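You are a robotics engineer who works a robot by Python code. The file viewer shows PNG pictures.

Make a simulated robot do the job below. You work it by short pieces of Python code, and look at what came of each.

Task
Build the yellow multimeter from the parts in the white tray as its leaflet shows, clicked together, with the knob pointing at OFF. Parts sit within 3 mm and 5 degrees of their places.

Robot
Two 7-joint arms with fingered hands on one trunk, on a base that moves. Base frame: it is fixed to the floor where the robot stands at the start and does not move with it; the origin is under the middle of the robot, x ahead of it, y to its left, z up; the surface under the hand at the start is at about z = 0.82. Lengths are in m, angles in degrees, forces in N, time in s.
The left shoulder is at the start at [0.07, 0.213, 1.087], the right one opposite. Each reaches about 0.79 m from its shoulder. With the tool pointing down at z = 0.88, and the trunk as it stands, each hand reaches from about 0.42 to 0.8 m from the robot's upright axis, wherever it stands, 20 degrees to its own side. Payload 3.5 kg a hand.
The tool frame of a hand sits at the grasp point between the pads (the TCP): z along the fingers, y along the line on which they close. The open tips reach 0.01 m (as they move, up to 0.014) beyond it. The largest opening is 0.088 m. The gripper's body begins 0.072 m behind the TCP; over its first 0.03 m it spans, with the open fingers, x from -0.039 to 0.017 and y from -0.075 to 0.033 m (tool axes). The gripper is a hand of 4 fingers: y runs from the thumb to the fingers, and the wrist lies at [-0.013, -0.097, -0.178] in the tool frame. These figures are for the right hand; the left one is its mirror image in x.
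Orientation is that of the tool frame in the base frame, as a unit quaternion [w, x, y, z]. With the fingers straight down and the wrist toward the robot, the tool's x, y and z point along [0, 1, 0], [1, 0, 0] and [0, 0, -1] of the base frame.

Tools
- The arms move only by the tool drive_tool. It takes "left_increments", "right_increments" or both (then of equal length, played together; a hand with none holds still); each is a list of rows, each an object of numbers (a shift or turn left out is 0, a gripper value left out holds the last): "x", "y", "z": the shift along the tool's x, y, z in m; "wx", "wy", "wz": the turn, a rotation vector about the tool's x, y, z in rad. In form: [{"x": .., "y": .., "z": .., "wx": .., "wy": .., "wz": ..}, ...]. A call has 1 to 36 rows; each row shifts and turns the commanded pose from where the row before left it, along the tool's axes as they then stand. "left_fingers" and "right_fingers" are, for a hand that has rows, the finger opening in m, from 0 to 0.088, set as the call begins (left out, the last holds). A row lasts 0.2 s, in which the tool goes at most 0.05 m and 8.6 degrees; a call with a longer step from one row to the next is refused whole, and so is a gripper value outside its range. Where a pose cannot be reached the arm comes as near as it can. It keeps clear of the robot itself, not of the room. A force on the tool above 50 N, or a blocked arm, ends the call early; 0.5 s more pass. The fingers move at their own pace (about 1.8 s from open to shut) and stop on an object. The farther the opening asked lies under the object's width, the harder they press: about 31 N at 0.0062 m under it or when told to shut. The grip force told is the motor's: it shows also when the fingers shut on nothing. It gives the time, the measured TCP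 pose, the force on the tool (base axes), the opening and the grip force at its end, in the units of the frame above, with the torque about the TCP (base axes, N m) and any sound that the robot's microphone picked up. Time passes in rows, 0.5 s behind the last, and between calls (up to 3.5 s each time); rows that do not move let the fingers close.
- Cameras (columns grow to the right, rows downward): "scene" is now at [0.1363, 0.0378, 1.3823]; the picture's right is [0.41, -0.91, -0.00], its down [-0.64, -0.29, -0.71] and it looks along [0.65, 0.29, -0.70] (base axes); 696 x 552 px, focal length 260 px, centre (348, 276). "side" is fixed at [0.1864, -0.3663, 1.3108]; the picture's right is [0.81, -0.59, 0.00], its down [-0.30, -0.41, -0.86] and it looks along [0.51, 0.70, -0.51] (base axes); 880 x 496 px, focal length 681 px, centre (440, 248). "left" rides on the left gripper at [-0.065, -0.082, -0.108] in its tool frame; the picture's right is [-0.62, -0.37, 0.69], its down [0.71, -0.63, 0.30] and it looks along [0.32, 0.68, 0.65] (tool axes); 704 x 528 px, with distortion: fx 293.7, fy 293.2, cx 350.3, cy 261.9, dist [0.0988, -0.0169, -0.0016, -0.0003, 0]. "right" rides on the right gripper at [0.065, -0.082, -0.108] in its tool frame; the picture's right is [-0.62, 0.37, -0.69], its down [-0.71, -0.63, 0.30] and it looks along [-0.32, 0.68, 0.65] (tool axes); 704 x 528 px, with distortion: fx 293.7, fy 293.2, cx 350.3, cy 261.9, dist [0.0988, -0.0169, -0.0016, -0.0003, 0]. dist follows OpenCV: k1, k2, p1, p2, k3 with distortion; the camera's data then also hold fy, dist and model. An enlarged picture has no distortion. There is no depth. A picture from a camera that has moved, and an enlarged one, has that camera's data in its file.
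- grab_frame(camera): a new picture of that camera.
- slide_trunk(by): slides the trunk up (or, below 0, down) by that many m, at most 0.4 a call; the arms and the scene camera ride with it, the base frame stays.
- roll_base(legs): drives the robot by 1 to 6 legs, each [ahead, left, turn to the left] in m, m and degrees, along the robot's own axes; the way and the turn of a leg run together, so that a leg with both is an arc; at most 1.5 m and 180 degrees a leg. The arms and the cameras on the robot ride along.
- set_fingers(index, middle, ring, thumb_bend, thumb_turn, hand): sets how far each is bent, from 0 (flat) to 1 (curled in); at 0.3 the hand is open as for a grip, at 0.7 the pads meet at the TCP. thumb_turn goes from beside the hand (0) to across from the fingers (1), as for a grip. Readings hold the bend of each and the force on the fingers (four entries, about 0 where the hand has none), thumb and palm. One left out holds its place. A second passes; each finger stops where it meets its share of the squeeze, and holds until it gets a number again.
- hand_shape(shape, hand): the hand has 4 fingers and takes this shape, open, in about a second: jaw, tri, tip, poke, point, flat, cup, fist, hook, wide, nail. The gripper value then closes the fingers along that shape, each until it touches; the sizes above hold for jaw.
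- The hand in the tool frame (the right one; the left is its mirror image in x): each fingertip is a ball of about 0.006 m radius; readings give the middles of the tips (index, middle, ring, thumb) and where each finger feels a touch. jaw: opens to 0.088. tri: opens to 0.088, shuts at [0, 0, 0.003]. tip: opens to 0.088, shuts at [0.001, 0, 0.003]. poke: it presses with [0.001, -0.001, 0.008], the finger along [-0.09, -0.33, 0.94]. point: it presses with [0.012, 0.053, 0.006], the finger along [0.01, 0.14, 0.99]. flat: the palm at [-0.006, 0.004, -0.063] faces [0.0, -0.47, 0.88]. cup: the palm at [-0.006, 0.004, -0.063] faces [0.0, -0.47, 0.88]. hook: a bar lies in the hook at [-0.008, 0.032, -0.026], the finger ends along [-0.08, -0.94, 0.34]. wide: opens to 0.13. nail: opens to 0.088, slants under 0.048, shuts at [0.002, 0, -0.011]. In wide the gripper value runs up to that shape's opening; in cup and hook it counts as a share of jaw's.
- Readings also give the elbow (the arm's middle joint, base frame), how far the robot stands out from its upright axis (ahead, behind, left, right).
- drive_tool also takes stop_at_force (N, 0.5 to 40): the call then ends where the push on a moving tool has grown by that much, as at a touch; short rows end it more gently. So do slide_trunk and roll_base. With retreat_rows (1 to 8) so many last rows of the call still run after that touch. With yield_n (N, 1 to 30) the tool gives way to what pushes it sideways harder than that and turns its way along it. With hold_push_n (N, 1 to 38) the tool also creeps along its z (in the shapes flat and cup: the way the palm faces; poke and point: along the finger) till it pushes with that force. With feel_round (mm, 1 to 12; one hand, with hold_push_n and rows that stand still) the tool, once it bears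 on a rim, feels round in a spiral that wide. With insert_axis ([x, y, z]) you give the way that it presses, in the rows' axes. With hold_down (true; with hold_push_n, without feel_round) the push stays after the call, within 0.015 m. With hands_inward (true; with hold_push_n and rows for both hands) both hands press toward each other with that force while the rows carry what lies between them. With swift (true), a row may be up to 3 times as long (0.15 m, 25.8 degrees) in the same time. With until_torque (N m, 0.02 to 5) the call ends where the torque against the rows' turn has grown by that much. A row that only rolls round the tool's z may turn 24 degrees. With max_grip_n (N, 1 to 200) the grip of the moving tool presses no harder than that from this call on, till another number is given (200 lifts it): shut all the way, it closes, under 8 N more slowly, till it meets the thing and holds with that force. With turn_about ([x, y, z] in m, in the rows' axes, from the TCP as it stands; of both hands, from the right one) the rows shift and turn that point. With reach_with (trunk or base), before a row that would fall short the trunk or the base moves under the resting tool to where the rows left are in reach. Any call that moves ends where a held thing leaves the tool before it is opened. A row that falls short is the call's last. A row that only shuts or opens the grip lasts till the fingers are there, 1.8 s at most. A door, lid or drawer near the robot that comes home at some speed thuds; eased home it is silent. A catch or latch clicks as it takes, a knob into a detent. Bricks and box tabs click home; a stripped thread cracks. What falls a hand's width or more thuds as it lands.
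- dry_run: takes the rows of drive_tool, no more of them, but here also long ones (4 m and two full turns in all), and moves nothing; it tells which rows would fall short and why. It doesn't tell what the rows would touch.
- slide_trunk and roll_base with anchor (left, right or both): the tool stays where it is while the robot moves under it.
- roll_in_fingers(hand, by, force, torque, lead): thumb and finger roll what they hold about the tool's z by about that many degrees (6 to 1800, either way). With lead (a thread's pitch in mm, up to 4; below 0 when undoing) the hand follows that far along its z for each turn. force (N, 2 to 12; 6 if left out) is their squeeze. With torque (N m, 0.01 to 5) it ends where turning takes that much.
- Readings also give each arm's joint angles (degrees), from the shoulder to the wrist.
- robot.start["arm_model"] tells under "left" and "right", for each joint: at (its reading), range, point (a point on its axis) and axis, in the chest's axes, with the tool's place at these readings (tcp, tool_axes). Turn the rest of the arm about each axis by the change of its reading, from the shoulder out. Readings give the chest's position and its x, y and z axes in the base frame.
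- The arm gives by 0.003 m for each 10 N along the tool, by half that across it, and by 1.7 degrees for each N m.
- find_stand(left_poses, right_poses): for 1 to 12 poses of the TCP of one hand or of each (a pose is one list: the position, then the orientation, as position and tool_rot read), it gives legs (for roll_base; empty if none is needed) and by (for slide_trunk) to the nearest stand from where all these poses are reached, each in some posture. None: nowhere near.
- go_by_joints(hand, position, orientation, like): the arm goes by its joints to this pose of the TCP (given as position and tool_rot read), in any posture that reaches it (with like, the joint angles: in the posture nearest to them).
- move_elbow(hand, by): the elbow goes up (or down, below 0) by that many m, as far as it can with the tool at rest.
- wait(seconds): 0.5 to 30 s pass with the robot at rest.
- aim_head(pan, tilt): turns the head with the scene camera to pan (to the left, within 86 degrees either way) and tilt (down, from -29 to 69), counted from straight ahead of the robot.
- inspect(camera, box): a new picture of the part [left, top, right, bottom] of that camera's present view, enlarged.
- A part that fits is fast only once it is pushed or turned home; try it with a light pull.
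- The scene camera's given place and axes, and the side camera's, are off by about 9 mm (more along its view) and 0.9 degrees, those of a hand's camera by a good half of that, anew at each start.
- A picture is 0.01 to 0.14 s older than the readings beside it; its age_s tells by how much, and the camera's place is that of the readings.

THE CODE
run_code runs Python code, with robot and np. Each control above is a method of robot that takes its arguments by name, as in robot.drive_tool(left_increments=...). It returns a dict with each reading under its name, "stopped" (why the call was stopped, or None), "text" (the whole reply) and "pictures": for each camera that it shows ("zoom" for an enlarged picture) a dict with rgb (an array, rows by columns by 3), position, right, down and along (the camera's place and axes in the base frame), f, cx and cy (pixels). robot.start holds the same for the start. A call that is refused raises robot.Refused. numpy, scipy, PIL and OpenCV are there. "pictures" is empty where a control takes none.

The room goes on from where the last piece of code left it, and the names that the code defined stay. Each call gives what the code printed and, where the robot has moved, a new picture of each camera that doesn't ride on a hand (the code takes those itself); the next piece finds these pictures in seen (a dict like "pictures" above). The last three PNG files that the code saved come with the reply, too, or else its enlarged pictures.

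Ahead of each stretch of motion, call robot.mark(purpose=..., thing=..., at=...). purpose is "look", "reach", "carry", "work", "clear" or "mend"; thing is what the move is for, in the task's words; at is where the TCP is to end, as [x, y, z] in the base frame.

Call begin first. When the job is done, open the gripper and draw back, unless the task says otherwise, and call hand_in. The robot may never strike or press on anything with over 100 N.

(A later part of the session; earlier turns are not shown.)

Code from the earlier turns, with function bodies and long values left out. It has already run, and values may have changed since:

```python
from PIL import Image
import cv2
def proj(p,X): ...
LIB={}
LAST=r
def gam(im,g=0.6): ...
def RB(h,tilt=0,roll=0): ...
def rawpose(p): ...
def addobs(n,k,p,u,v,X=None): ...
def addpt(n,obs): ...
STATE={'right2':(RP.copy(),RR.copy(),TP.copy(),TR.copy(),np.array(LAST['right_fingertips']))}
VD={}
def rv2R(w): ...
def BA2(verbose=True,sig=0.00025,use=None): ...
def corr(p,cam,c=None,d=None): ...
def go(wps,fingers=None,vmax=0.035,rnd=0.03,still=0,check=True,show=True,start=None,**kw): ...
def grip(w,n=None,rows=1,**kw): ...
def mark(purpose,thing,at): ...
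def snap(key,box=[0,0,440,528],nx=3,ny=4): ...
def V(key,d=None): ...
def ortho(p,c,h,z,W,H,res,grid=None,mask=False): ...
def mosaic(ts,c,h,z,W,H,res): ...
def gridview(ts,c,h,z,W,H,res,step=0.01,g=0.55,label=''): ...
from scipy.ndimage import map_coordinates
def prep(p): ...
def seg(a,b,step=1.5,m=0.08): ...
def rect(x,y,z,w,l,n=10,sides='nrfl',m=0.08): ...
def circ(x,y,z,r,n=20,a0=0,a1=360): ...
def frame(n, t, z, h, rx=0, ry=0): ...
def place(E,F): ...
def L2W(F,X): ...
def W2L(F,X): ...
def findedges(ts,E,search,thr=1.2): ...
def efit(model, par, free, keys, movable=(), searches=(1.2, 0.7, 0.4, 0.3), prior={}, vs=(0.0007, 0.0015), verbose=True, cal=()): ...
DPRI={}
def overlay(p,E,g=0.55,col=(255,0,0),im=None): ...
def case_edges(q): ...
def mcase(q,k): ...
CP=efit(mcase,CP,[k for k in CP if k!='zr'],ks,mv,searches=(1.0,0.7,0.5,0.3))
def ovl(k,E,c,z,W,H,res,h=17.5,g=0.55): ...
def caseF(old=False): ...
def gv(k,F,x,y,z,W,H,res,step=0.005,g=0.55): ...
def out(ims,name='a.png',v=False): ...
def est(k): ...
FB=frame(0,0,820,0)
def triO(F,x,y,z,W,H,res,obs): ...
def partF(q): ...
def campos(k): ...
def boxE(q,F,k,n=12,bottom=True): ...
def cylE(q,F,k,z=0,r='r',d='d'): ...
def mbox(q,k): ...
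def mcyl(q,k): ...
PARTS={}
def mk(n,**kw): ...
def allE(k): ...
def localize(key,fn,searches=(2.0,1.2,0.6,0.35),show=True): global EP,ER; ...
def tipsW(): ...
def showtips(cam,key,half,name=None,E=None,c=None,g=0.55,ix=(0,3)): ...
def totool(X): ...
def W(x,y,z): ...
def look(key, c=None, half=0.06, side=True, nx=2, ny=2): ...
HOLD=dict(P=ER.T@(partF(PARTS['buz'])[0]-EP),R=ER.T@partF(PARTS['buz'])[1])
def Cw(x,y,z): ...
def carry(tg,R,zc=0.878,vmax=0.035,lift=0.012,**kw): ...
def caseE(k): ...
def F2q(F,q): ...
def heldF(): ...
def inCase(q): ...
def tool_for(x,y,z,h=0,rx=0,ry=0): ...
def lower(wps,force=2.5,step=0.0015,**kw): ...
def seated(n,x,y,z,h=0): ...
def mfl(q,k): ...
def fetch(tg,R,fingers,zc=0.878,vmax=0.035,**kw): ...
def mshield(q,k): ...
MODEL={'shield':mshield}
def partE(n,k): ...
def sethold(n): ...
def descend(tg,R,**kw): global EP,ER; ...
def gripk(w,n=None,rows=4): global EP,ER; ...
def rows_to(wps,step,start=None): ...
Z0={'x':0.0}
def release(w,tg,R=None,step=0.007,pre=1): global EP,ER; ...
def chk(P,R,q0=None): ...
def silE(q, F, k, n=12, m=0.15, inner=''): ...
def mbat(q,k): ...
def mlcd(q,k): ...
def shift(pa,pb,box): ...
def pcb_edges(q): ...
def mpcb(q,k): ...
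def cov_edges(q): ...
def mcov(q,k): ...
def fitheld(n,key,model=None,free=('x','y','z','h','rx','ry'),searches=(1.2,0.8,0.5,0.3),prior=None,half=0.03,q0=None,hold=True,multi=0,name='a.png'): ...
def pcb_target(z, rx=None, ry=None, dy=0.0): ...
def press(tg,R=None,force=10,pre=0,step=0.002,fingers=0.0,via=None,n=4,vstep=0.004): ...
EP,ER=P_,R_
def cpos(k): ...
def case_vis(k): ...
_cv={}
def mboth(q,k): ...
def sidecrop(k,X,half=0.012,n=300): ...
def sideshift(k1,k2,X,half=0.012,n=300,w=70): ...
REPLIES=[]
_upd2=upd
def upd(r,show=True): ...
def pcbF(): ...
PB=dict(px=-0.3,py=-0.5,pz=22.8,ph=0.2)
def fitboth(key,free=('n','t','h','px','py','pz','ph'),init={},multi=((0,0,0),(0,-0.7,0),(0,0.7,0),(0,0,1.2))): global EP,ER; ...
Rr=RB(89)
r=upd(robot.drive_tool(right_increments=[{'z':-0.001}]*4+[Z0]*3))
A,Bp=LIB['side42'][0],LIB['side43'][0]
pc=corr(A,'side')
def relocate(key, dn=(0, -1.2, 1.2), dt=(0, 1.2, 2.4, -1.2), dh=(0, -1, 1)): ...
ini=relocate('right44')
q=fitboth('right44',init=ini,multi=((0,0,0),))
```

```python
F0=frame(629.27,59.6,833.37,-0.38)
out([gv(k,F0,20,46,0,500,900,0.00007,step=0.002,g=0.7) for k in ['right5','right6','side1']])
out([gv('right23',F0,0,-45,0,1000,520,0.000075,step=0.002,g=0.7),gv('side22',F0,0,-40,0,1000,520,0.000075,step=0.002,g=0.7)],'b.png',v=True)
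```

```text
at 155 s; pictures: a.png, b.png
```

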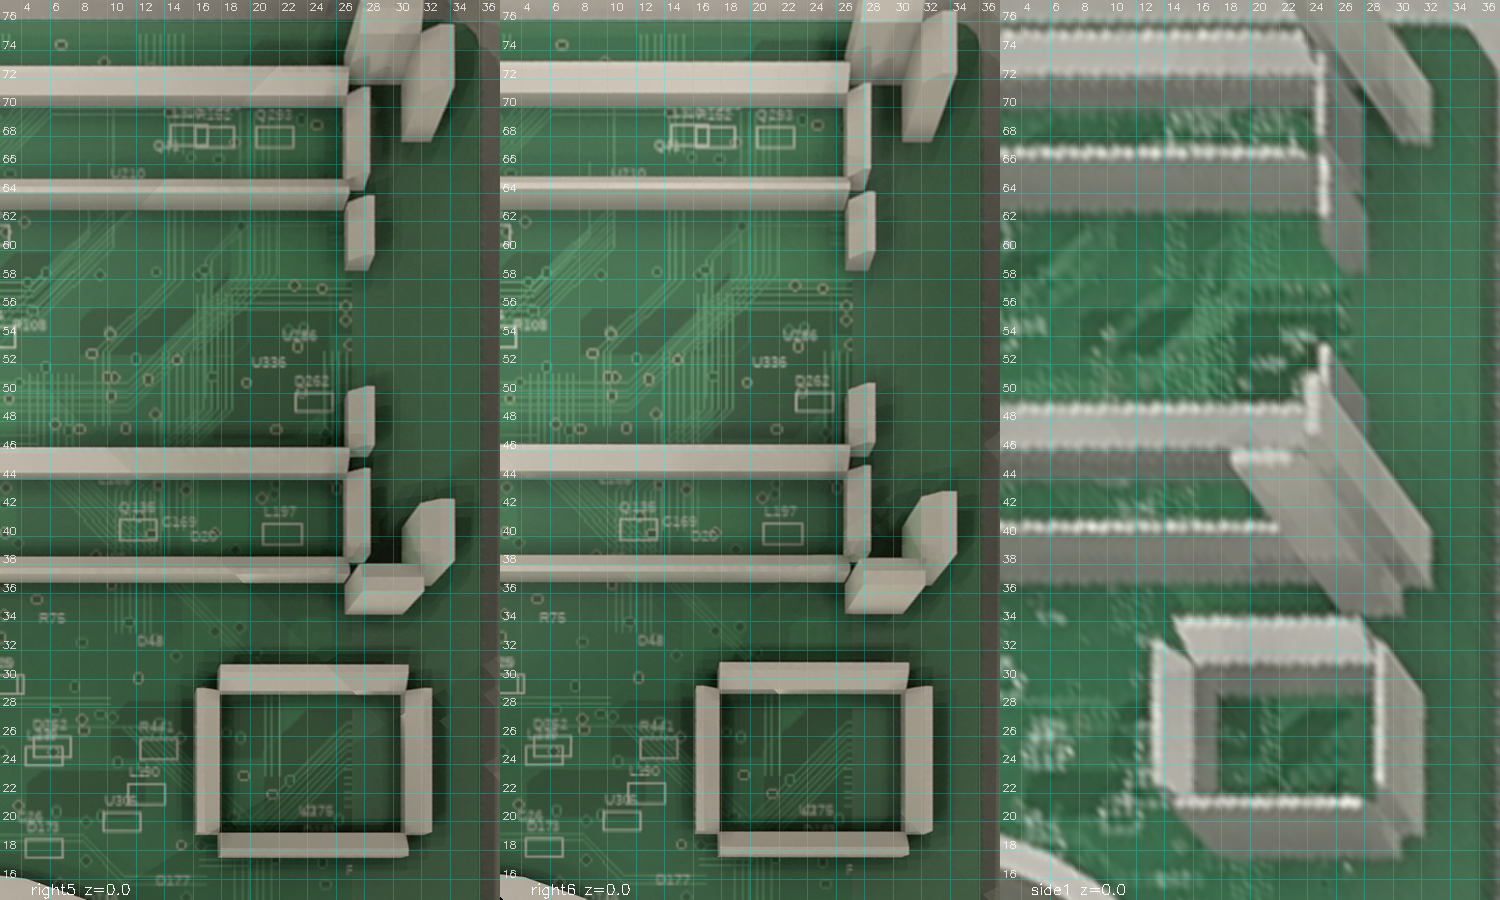

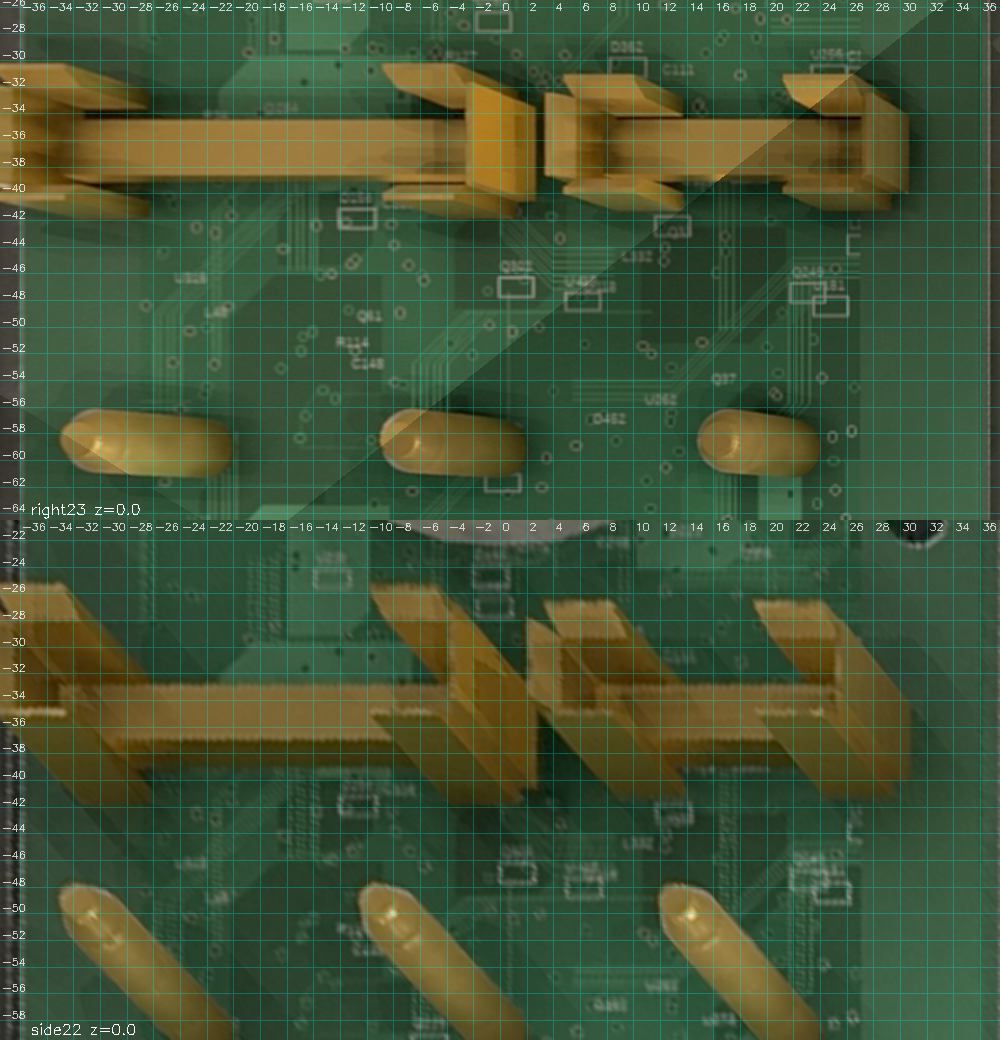

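```python
def mzeb(q,k):
    F=partF(q);return place(np.vstack([silE(q,F,k,14),rect(0,0,0,q['w'],q['sw'],14,'nf')]),F)
for n in ('z1','z2'):
    q=PARTS[n];q.update(l=5,d=6,sw=1.5,rho=0.4,w=52);MODEL[n]=mzeb
    PARTS[n]=efit(mzeb,q,['x','y','z','h','w','l','d','sw'],['right0','side1','right16','right18'],searches=(0.6,0.4,0.3))
q=PARTS['back'];q.update(rho=0.2);MODEL['back']=lambda q,k:place(silE(q,partF(q),k,14,inner='xy'),partF(q))
PARTS['back']=efit(MODEL['back'],q,['x','y','z','h','w','l','d'],['right0','side1','scene1'],searches=(0.6,0.4,0.3))
EP,ER=est('right44')
q=PARTS['z2']
mark('reach','rubber strip',W(q['x'],q['y'],19.6))
fetch(W(q['x'],q['y'],33),RB(-0.4),0.011,zc=0.882)
look('right45',W(q['x'],q['y'],18))
localize('right45',lambda k:np.vstack([partE(n,k) for n in ['lcd','z1','z2','back','rotor','bblue','borange']]))
print(LAST['right_fingertips'],W2L(partF(q),tipsW()[[0,3]]))
showtips('right','right45',0.035,'a.png',partE('z2','right45'),c=W(q['x'],q['y'],22));showtips('side','side45',0.025,'b.png',partE('z2','side45'),c=W(q['x'],q['y'],22));
```

```text
x=140.44(0.02) y=644.26(0.04) z=17.87(0.04) h=-0.46(0.10) w=52.13(0.05) l=5.13(0.10) d=6.22(0.06) sw=1.39(0.06)
   right0 inl 75/76 med 0.052 
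   side1 inl 76/76 med 0.048 
   right16 inl 76/76 med 0.026 
   right18 inl 76/76 med 0.025 
x=142.01(0.02) y=612.45(0.04) z=17.90(0.04) h=-0.46(0.09) w=52.12(0.05) l=5.10(0.09) d=6.25(0.06) sw=1.39(0.06)
   right0 inl 76/76 med 0.075 
   side1 inl 76/76 med 0.049 
   right16 inl 74/76 med 0.029 
   right18 inl 75/76 med 0.026 
x=142.46(0.02) y=676.64(0.04) z=17.60(0.05) h=-0.38(0.11) w=52.03(0.04) l=16.07(0.06) d=5.77(0.07)
   right0 inl 80/80 med 0.016 
   side1 inl 92/94 med 0.041 
   scene1 inl 92/94 med 0.044 
t 159.8 stop: None | B [ 0.6146 -0.1419  0.8546] read-cam [-1.1  0.8 -0.8] h -0.20 tilt 0.08 0.25 F [0.1, -0.2, 0.8] T [-0.02, -0.04, 0.02] w 0.0128 gf 0.1 ff [0.0, 0.0, 0.1, 0.0, 0.1, 0.0]
   > right joints allow a turn about the tool's z of: [150.0, -90.0]

   right45 inl 457/552 med 0.063 (array([-0.6,  0.5, -0.3]), array([-0.1 , -0.04, -0.02]))
tool [141.56 614.2   34.47] h -0.22 tilt 0.07 0.14 vs read [ 0.6 -0.5  0.7]
[[-0.0009, 0.0104, 0.0027], [-0.0071, -0.0032, -0.0388], [-0.0212, -0.0071, -0.0464], [0.0002, -0.0113, 0.0023]] [[ 0.3881 12.1497 13.8559]
 [-0.6199 -9.5542 14.2845]]
at 160 s; pictures: scene, side, a.png, b.png
```

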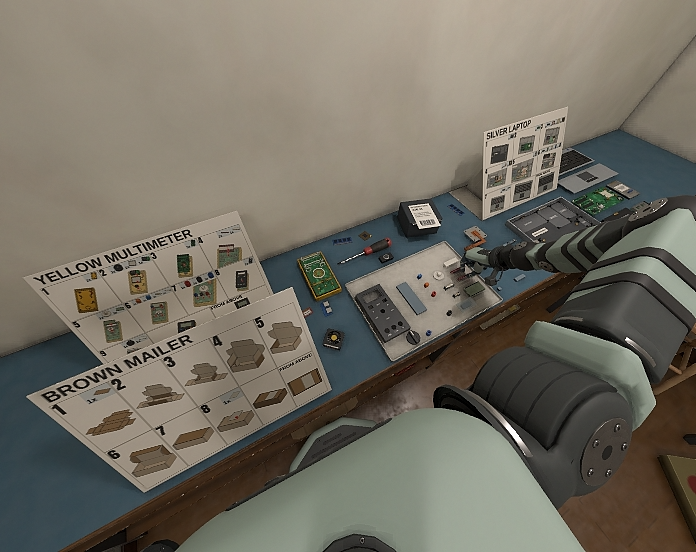

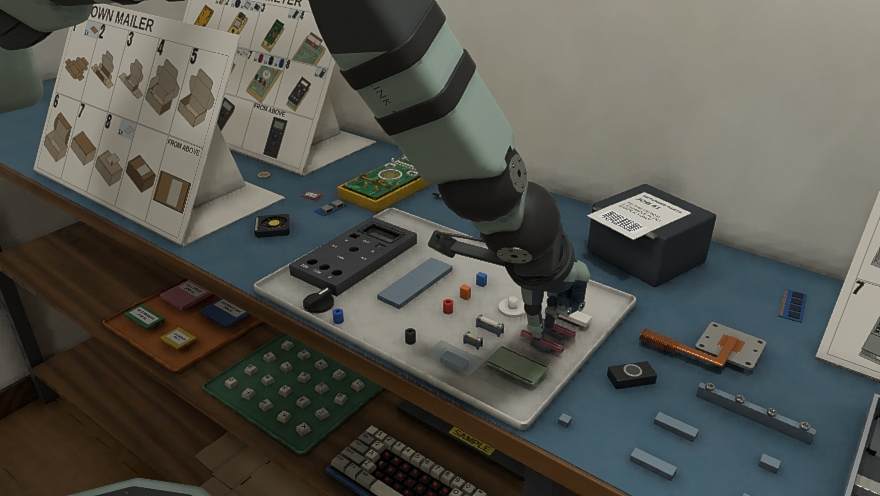

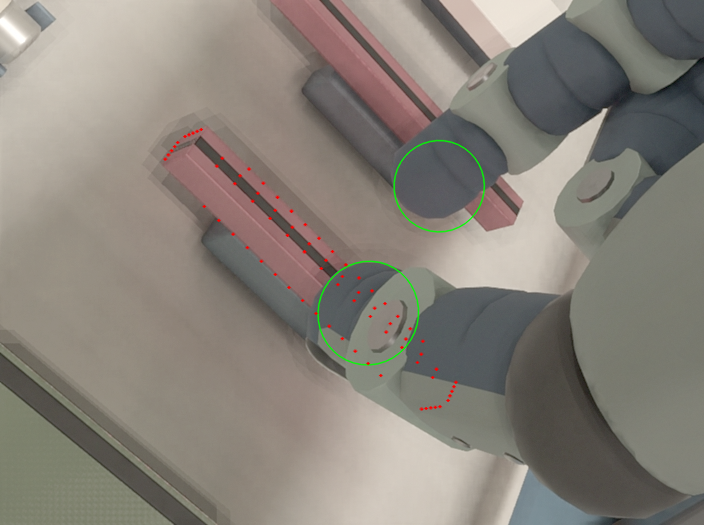

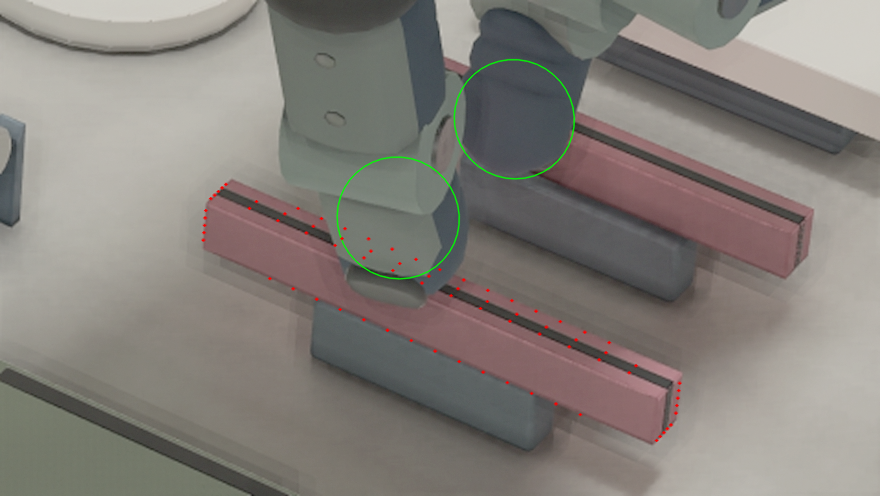

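```python
print(W2L(FB,EP), LAST['right_fingertips'], LAST['right_opening'] if 'right_opening' in LAST else list(LAST.keys()))
print(PARTS['z2'])
a=showtips('right','right45',0.04,None,c=W(142,612.4,18));b=showtips('side','side45',0.04,None,c=W(142,612.4,18))
ia=overlay(a,partE('z2','right45'));ib=overlay(b,partE('z2','side45'));out([ia[16:512],ib[:,110:770]],'a.png')
print([W2L(FB,t).round(1) for t in tipsW()])
```

```text
[141.5596 614.2005  34.4705] [[-0.0009, 0.0104, 0.0027], [-0.0071, -0.0032, -0.0388], [-0.0212, -0.0071, -0.0464], [0.0002, -0.0113, 0.0023]] ['stopped', 'text', 'clock', 'left_position', 'left_tool_rot', 'left_contact_force', 'left_wrist_torque', 'left_grip_width', 'left_gripper_force', 'left_shape', 'left_bend', 'left_finger forces', 'left_fingertips', 'left_joint angles', 'left_elbow', 'right_position', 'right_tool_rot', 'right_contact_force', 'right_wrist_torque', 'right_grip_width', 'right_gripper_force', 'right_shape', 'right_bend', 'right_finger forces', 'right_fingertips', 'right_joint angles', 'right_elbow', "right joints allow a turn about the tool's z of", 'trunk travel left (down, up)', 'robot x, y, heading', 'stands out', 'chest position', 'chest axes', 'head pan, tilt', 'pictures']
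{'id': 'z2', 'x': 142.00728746508176, 'y': 612.4475854021381, 'z': 17.899983490493746, 'h': -0.45933222333191953, 'w': 52.11599740063033, 'l': 5.097987997875848, 'd': 6.248981438326086, 'sw': 1.3936593777583528, 'rho': 0.4}
[array([142.5, 624.6,  31.8]), array([148.7, 611. ,  73.3]), array([162.8, 607.1,  80.8]), array([141.3, 602.9,  32.2])]
at 160 s; pictures: a.png
```

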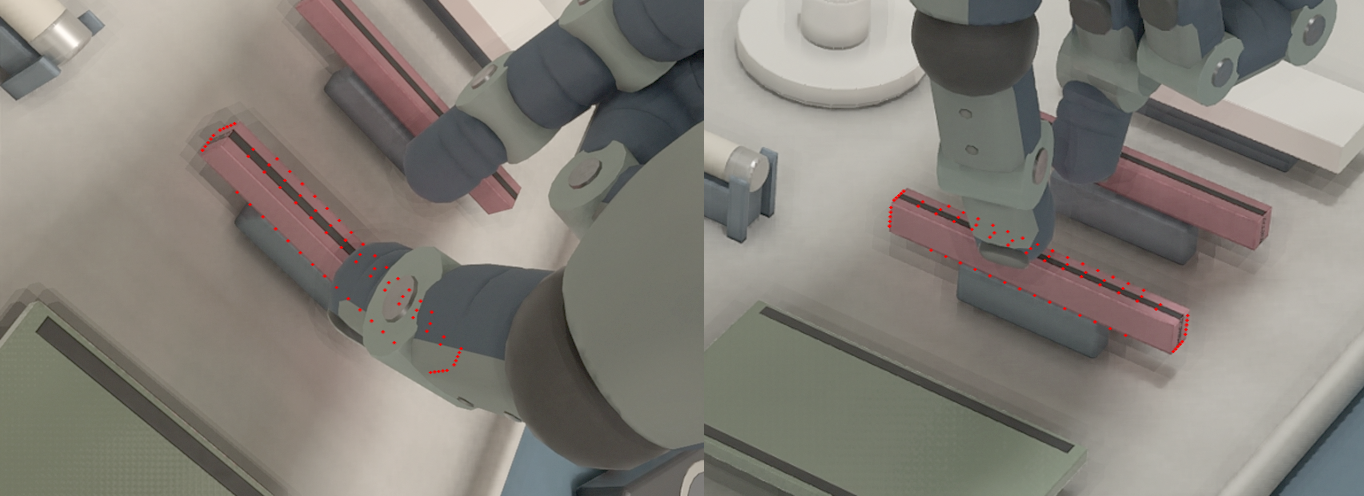

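```python
descend(W(142.0,612.9,20.2),RB(-0.45))
look('right46',W(142,612.4,18))
localize('right46',lambda k: np.vstack([partE(n,k) for n in ['z2','z1','lcd','back']]))
print([W2L(FB,t).round(1) for t in tipsW()])
a=showtips('right','right46',0.035,None,c=W(142,612.4,18));b=showtips('side','side46',0.035,None,c=W(142,612.4,18))
ia=overlay(a,partE('z2','right46'));ib=overlay(b,partE('z2','side46'));out([ia[16:512],ib[:,110:770]],'a.png')
```

```text
t 160.9 stop: None | B [ 0.6126 -0.1431  0.8402] read-cam [-0.4 -0.7 -0.4] h -0.14 tilt 0.07 0.13 F [0.4, -0.2, 0.1] T [-0.01, -0.01, -0.01] w 0.0128 gf 0.1 ff [0.0, 0.0, 0.0, 0.0, 0.0, 0.0]
   > right joints allow a turn about the tool's z of: [150.0, -80.0]

   right46 inl 284/368 med 0.056 (array([ 0.3,  0.7, -0.1]), array([-0.07,  0.03, -0.07]))
tool [142.7  612.87  20.09] h -0.21 tilt 0.12 0.07 vs read [0.5 1.2 0.3]
[array([143.6, 623.3,  17.4]), array([149.8, 609.7,  58.9]), array([163.9, 605.8,  66.5]), array([142.5, 601.6,  17.8])]
at 161 s; pictures: scene, side, a.png
```

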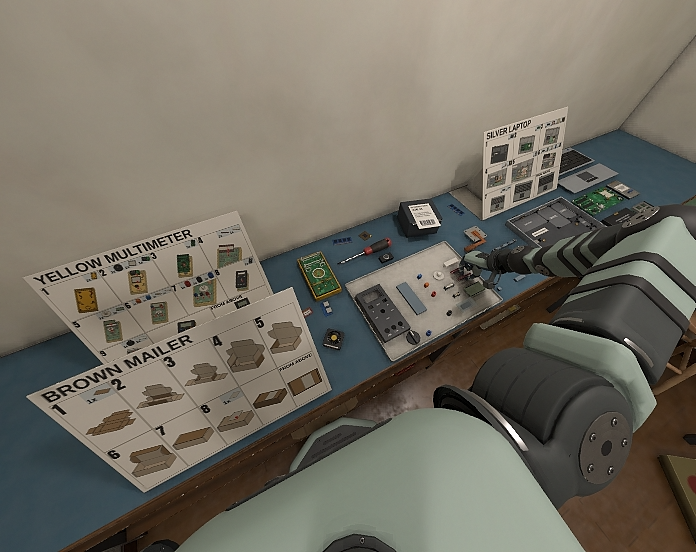

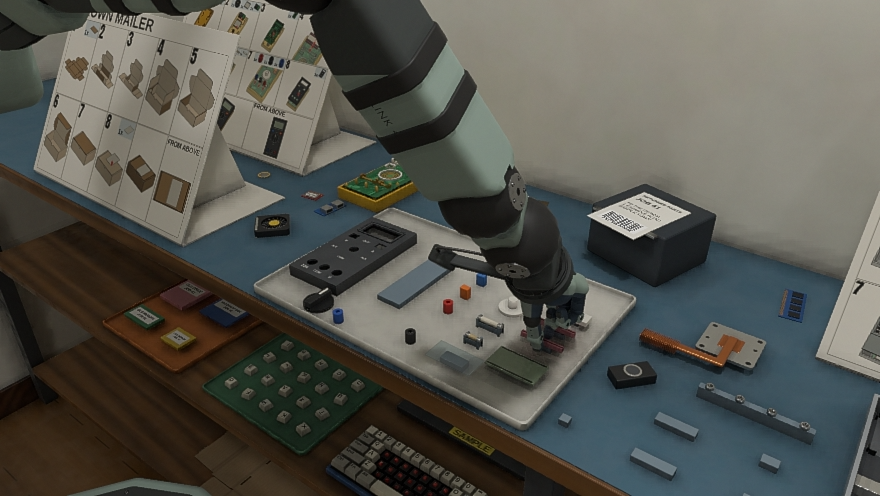

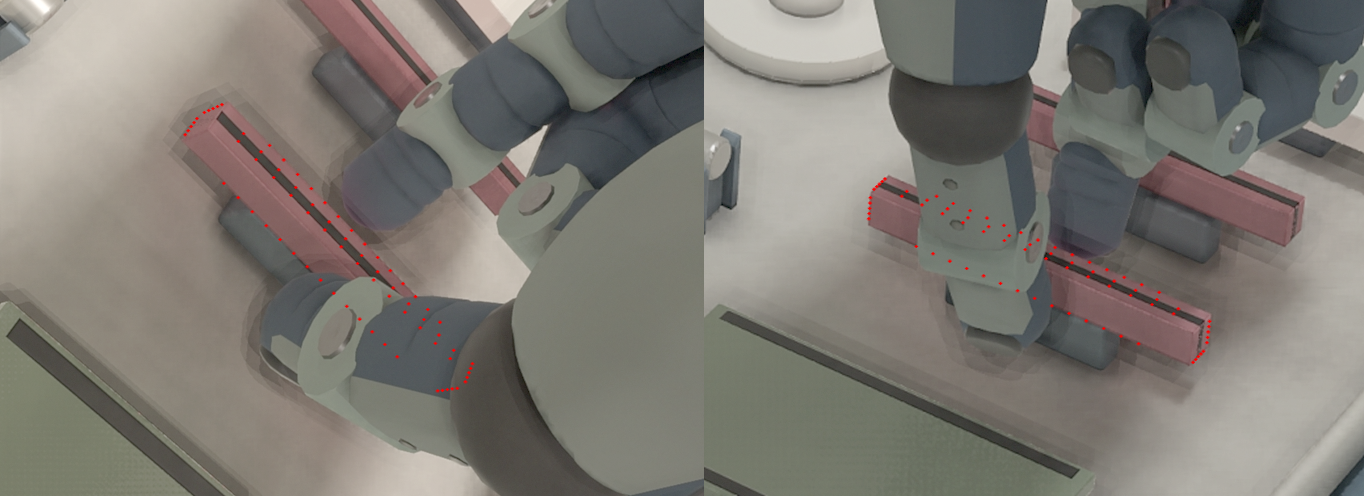

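```python
gripk(0.002,4,rows=5)
sethold('z2')
look('right47',W(142,612.4,18))
localize('right47',lambda k: np.vstack([partE(n,k) for n in ['z1','lcd','back']]))
F=partF(PARTS['z2']);HOLD.update(P=ER.T@(F[0]-EP),R=ER.T@F[1])
q=fitheld('z2','right47',half=0.035);print(q);print([W2L(FB,t).round(1) for t in tipsW()])
```

```text
t 162.6 stop: None | B [ 0.6126 -0.143   0.8404] read-cam [-0.3 -0.7 -0.3] h -0.13 tilt 0.02 0.12 F [-0.1, -0.6, 0.2] T [0.0, 0.0, 0.0] w 0.0035 gf 3.9 ff [3.3, 0.0, 0.0, 0.0, 3.2, 0.1]
   > right joints allow a turn about the tool's z of: [150.0, -80.0]
tips [[0.0012, 0.006, 0.0026], [-0.0071, -0.003, -0.0464], [-0.0205, -0.0049, -0.0518], [-0.0002, -0.008, 0.0023]] {'right_touch': [[0.0007, 0.0021, 0.003], None, None, [0.0002, -0.0036, 0.0022]]}
hold [ 0.69 -0.42  2.19]

   right47 inl 238/292 med 0.039 (array([0.4, 0.8, 0. ]), array([-0.06,  0.07, -0.09]))
tool [142.53 612.97  20.37] h -0.21 tilt 0.10 0.08 vs read [0.5 1.2 0.3]
pred [ 413.03 -207.21   17.9 ] [1.72 0.   0.  ]
x=141.56(0.08) y=612.78(0.12) z=17.46(0.11) h=1.15(0.32) rx=-1.20(1.43) ry=-0.50(0.32)
   right47 inl 28/76 med 0.191 
   side47 inl 50/76 med 0.111 
fit  [ 412.57 -206.9    17.46] [ 3.32 -1.2  -0.5 ]
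{'id': 'z2', 'x': 141.55847270977998, 'y': 612.7806939845204, 'z': 17.4578545387895, 'h': 1.1461498508859789, 'w': 52.11599740063033, 'l': 5.097987997875848, 'd': 6.248981438326086, 'sw': 1.3936593777583528, 'rho': 0.4, 'rx': -1.2034007969979397, 'ry': -0.5016732783119082}
[array([141.3, 619. ,  17.8]), array([149.7, 610. ,  66.8]), array([163.1, 608.1,  72.1]), array([142.7, 605. ,  18.1])]
at 163 s; pictures: scene, side, a.png
```

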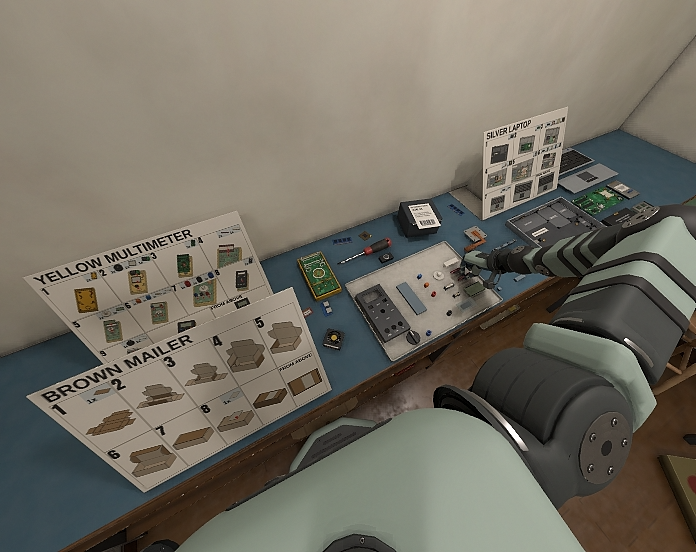

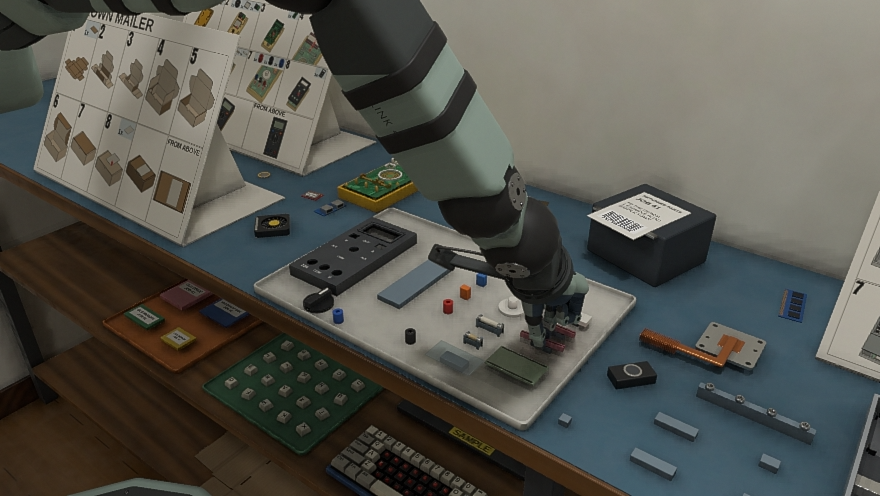

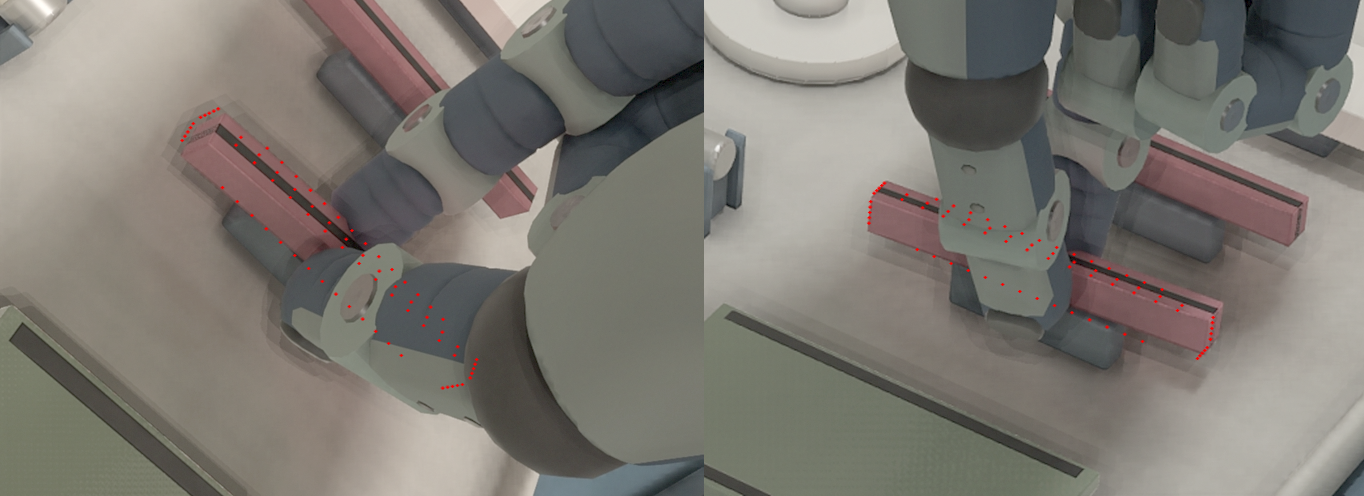

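```python
q0=dict(q);q0.update(h=4,rx=0,ry=0,z=17.9,x=142)
q=fitheld('z2','right47',half=0.035,q0=q0,multi=14,prior=dict(x=1,y=1,z=1,h=4,rx=3,ry=2));print(q,HOLD)
```

```text
pred [ 413.01 -206.88   17.9 ] [6.18 0.   0.  ]
[83, 82, 82, 81, 81, 81, 80, 77, 71, 64, 64, 59, 46, 39]
x=141.95(0.05) y=613.38(0.10) z=17.67(0.10) h=5.58(0.28) rx=0.09(1.06) ry=0.89(0.26)
   right47 inl 44/76 med 0.044 
   side47 inl 55/76 med 0.049 
fit  [ 412.94 -206.28   17.67] [7.76 0.09 0.89]
{'id': 'z2', 'x': 141.94809472690795, 'y': 613.3822309572791, 'z': 17.67455551231963, 'h': 5.584728809991304, 'w': 52.11599740063033, 'l': 5.097987997875848, 'd': 6.248981438326086, 'sw': 1.3936593777583528, 'rho': 0.4, 'rx': 0.08723180705429477, 'ry': 0.8866221774185189} {'P': array([0.0006, 0.0004, 0.0027]), 'R': array([[-0.9948,  0.101 , -0.0141],
       [ 0.1011,  0.9949, -0.0018],
       [ 0.0139, -0.0032, -0.9999]])}
at 163 s; pictures: a.png
```

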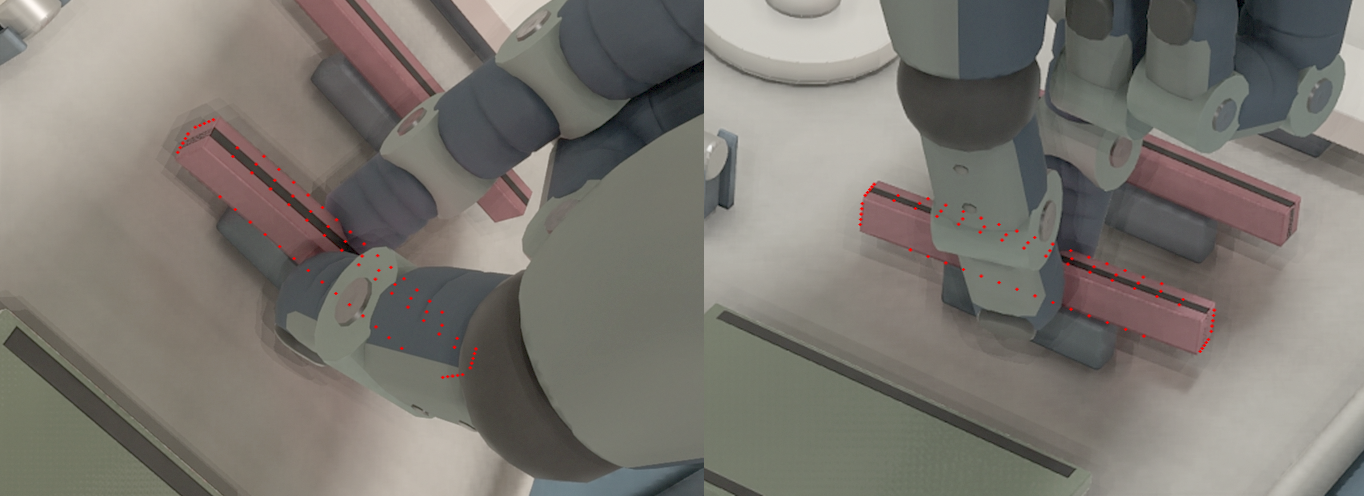

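```python
tg,R=tool_for(0,67.1,40.0,0.2)
print(chk(tg,R))
mark("carry","rubber strip",tool_for(0,67.1,29.1,0.2)[0])
carry(tg,R,zc=0.882)
look('right48',Cw(0,55,25))
q=fitboth('right48')
q=fitheld('z2','right48',half=0.045,multi=6,prior=dict(x=1,y=1,z=1,h=2,rx=3,ry=2))
```

```text
(array([ 88.,  15.,  58.,  60.,  40.,  17., -37.]), np.float64(0.0), array([0.6 , 0.15, 1.2 ]), array([0.8 , 0.26, 1.04]))
t 167.4 stop: None | B [0.9023 0.2578 0.8624] read-cam [-0.5  0.3 -1. ] h -8.18 tilt 0.00 -0.99 F [0.2, -0.2, 0.6] T [0.02, 0.0, -0.01] w 0.0035 gf 3.8 ff [3.2, 0.0, 0.0, 0.1, 3.0, 0.0]
   > right joints allow a turn about the tool's z of: [40.0, -70.0]
score 353 {'n': 835.31, 't': 262.83, 'h': -2.17, 'px': 0.04, 'py': -0.1, 'pz': 23.02, 'ph': 0.42} tool in case [ 0.92 67.52 42.01] vs read [0.4 1.3 0.6]
pred [ 0.43 67.98 39.31] [-0.18 -0.01 -0.2 ]
[64, 63, 63, 63, 62, 44]
x=-259.57(0.06) y=902.91(0.09) z=39.75(0.08) h=-3.54(0.26) rx=-0.84(1.11) ry=-1.28(0.22)
   right48 inl 41/76 med 0.051 
   side48 inl 40/76 med 0.151 
fit  [ 0.69 67.76 39.75] [-1.37 -0.84 -1.28]
at 167 s; pictures: scene, side, a.png
```

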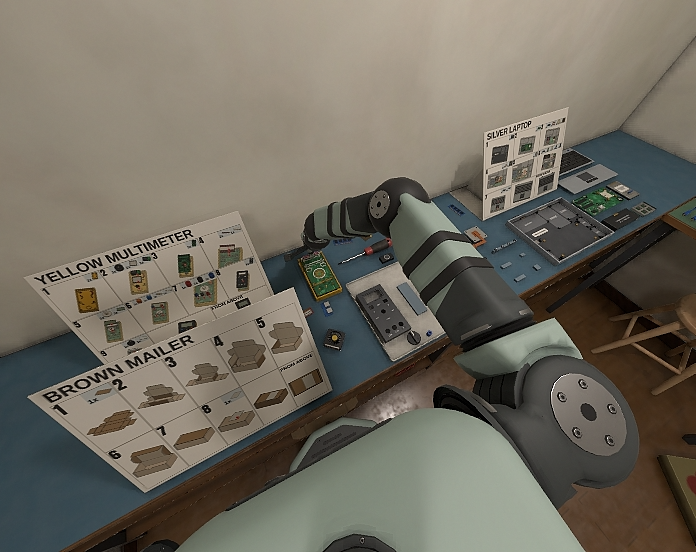

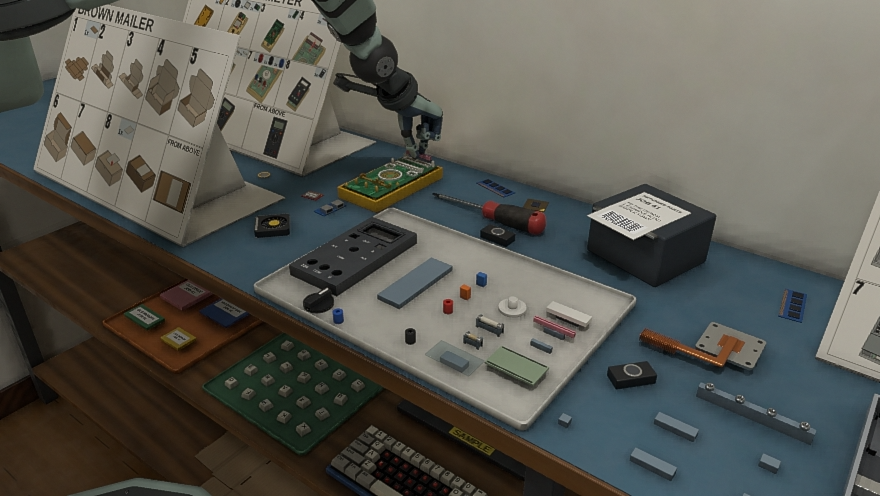

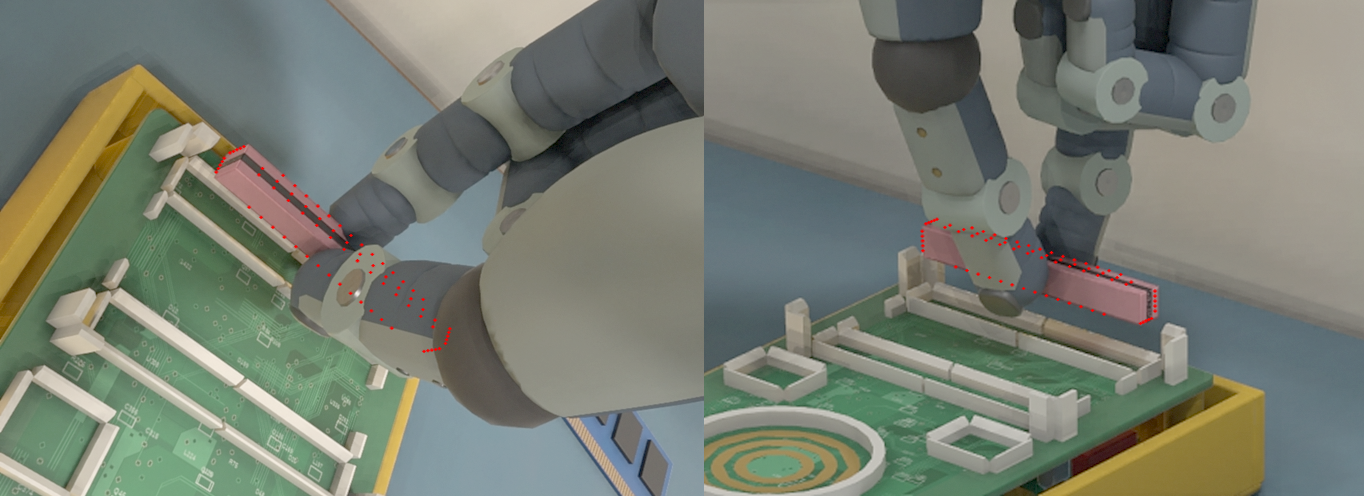

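```python
PB.update(px=0.02,py=0.0,pz=22.95,ph=0.32)
a=gv('right48',pcbF(),0,58,3.0,80,40,0.08,5) if False else None
```

```text
at 167 s; pictures: none, as the robot has not moved
```

```python
a=gv('right48',pcbF(),0,56,2.6,900,520,0.00009);b=gv('side48',pcbF(),0,56,2.6,900,520,0.00009)
Image.fromarray(np.vstack([a,b])).save('a.png')
```

```text
at 167 s; pictures: a.png
```

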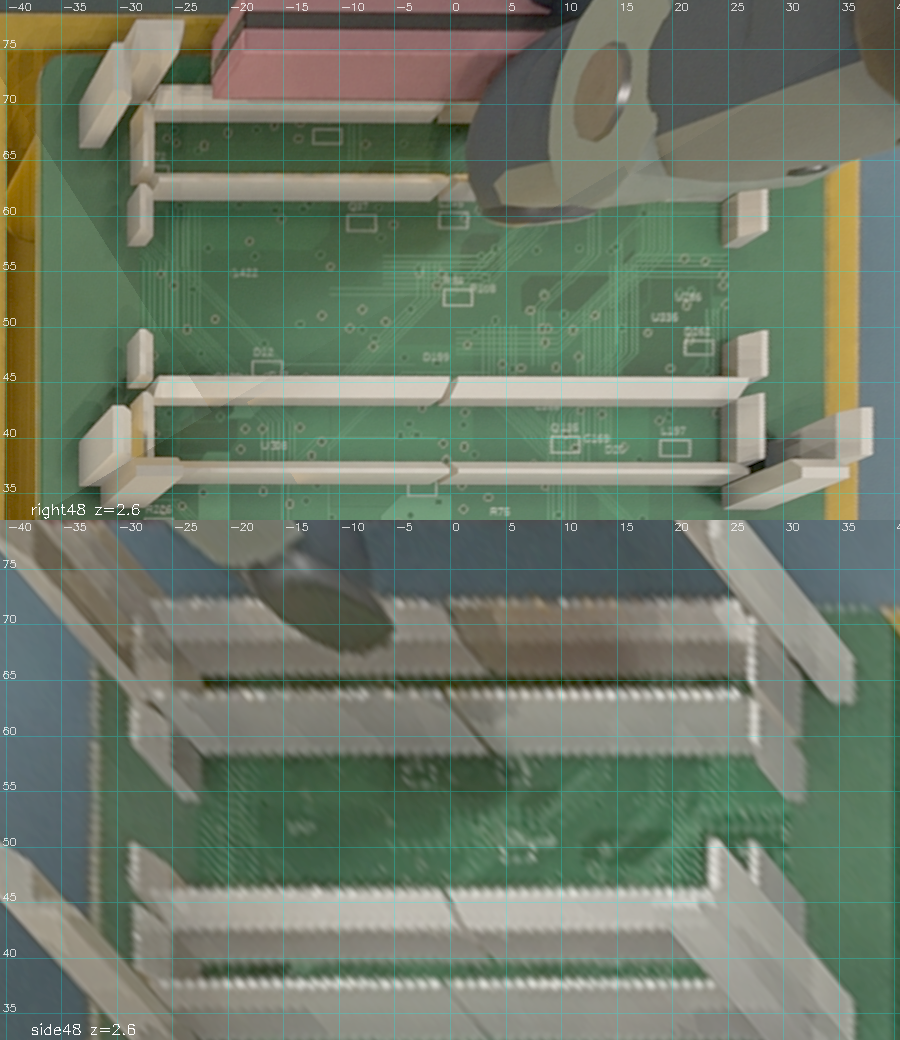

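```python
a=tool_for(0,67.0,35.0,0.3);b=tool_for(0,67.0,28.8,0.3)
r=lower([a,b],force=2.0,step=0.0015)
look('right49',Cw(0,55,25))
q=fitboth('right49')
q=fitheld('z2','right49',half=0.045,multi=6,prior=dict(x=1,y=1,z=1,h=2,rx=3,ry=2))
```

```text
t 169.8 stop: stopped in row 9 (right hand): the force on the tool changed by as much as was asked; the commanded pose now lies on the row's line, as far along as the tool got | B [0.9017 0.2582 0.8525] read-cam [-0.2  0.   0.2] h -6.38 tilt -0.70 0.36 F [0.3, -0.2, 0.1] T [-0.02, -0.02, 0.01] w 0.0021 gf 3.9 ff [3.2, 0.0, 0.0, 0.0, 3.0, 0.0]
   > right joints allow a turn about the tool's z of: [40.0, -60.0]
   > stopped in row 9 (right hand): the force on the tool changed by as much as was asked; the commanded pose now lies on the row's line, as far along as the tool got
score 353 {'n': 835.27, 't': 262.8, 'h': -2.17, 'px': -0.0, 'py': -0.02, 'pz': 22.98, 'ph': 0.37} tool in case [ 0.59 66.61 33.61] vs read [-0.3  1.4  0.9]
pred [ 0.31 66.88 31.36] [ 0.39  0.01 -0.05]
[67, 53, 48, 48, 47, 44]
x=-260.04(0.06) y=902.92(0.09) z=31.00(0.07) h=-1.43(0.26) rx=-3.78(1.04) ry=-1.09(0.21)
   right49 inl 38/76 med 0.031 
   side49 inl 49/76 med 0.137 
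fit  [ 0.23 67.75 31.  ] [ 0.72 -3.78 -1.09]
at 170 s; pictures: scene, side, a.png
```

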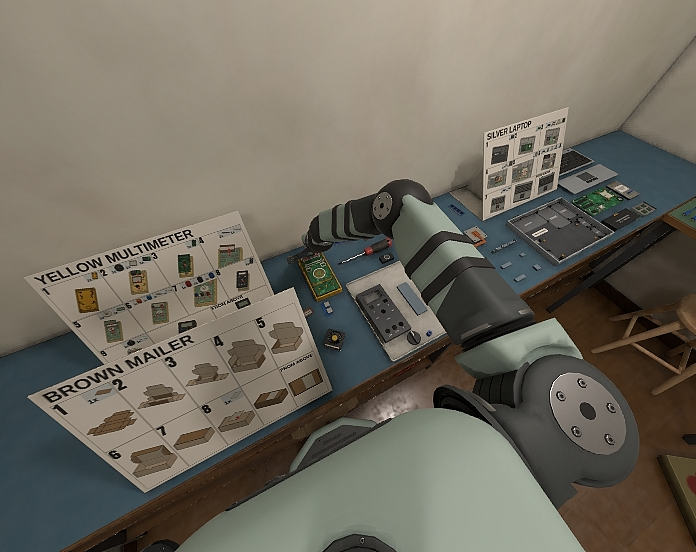

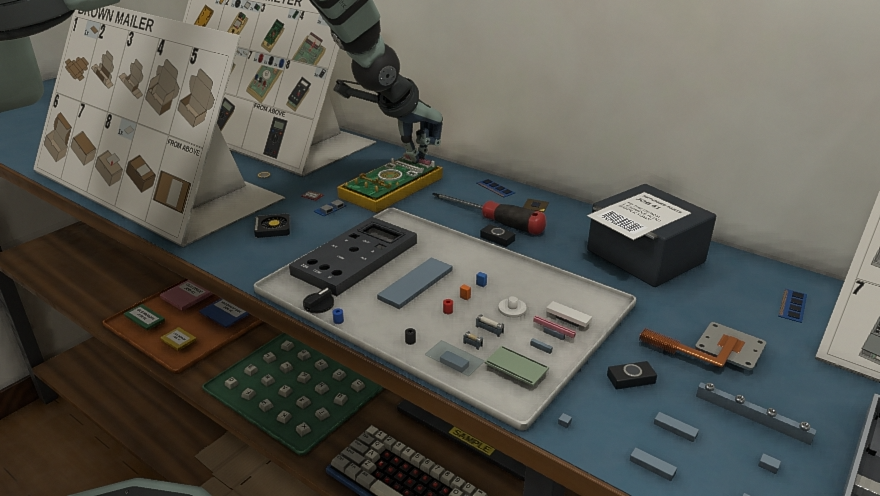

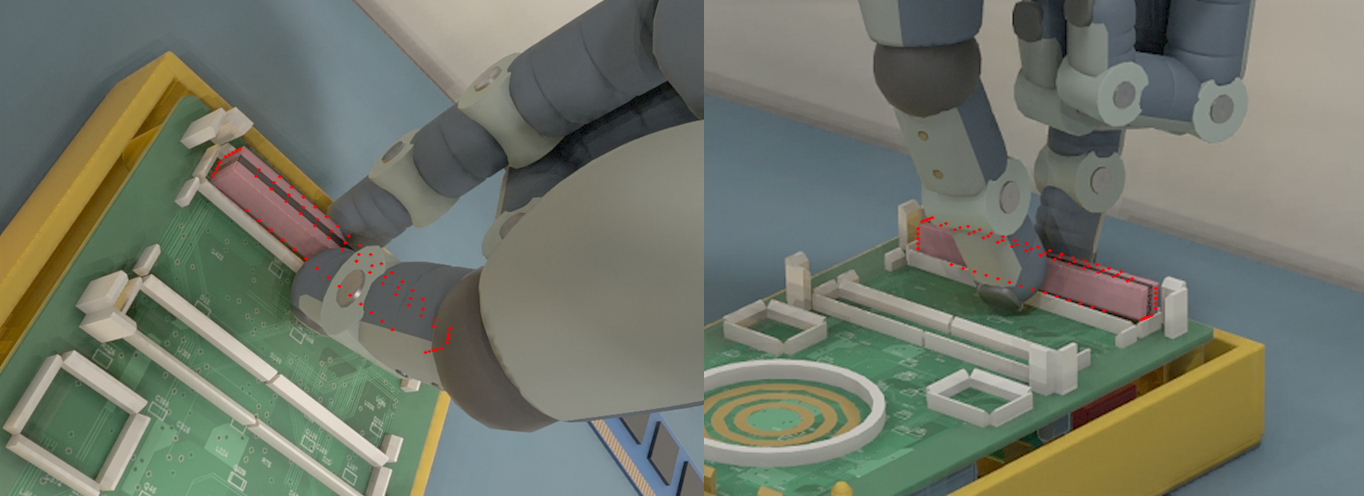

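```python
mark("clear","rubber strip",EP+[0,0,0.014])
release(0.010,EP+[0,0,0.014],pre=2,step=0.006)
look('right50',Cw(0,55,25))
q=fitboth('right50')
q=fitheld('z2','right50',half=0.045,multi=8,q0=seated('z2',0,67,29.6,0.3),hold=False,prior=dict(x=1,y=1,z=1,h=2,rx=3,ry=2))
```

```text
t 172.4 stop: None | B [0.9021 0.2588 0.867 ] read-cam [ 0.1 -0.6  0.6] h -6.50 tilt -0.57 0.24 F [0.5, -0.1, -0.2] T [-0.01, -0.02, 0.04] w 0.0094 gf 0.0 ff [0.0, 0.0, 0.1, 0.0, 0.1, 0.1]
   > right joints allow a turn about the tool's z of: [40.0, -70.0]
score 375 {'n': 835.23, 't': 262.86, 'h': -2.16, 'px': 0.04, 'py': 0.07, 'pz': 22.97, 'ph': 0.36} tool in case [ 0.59 66.72 47.05] vs read [-0.7  1.4 -0.5]
pred [ 0.  67.  29.6] [0.3 0.  0. ]
[74, 70, 69, 67, 65, 63, 63, 63]
x=-260.54(0.06) y=902.67(0.07) z=29.87(0.07) h=-1.49(0.21) rx=1.14(1.13) ry=-2.31(0.24)
   right50 inl 45/76 med 0.088 
   side50 inl 53/76 med 0.098 
fit  [-0.27 67.48 29.87] [ 0.71  1.14 -2.31]
at 172 s; pictures: scene, side, a.png
```

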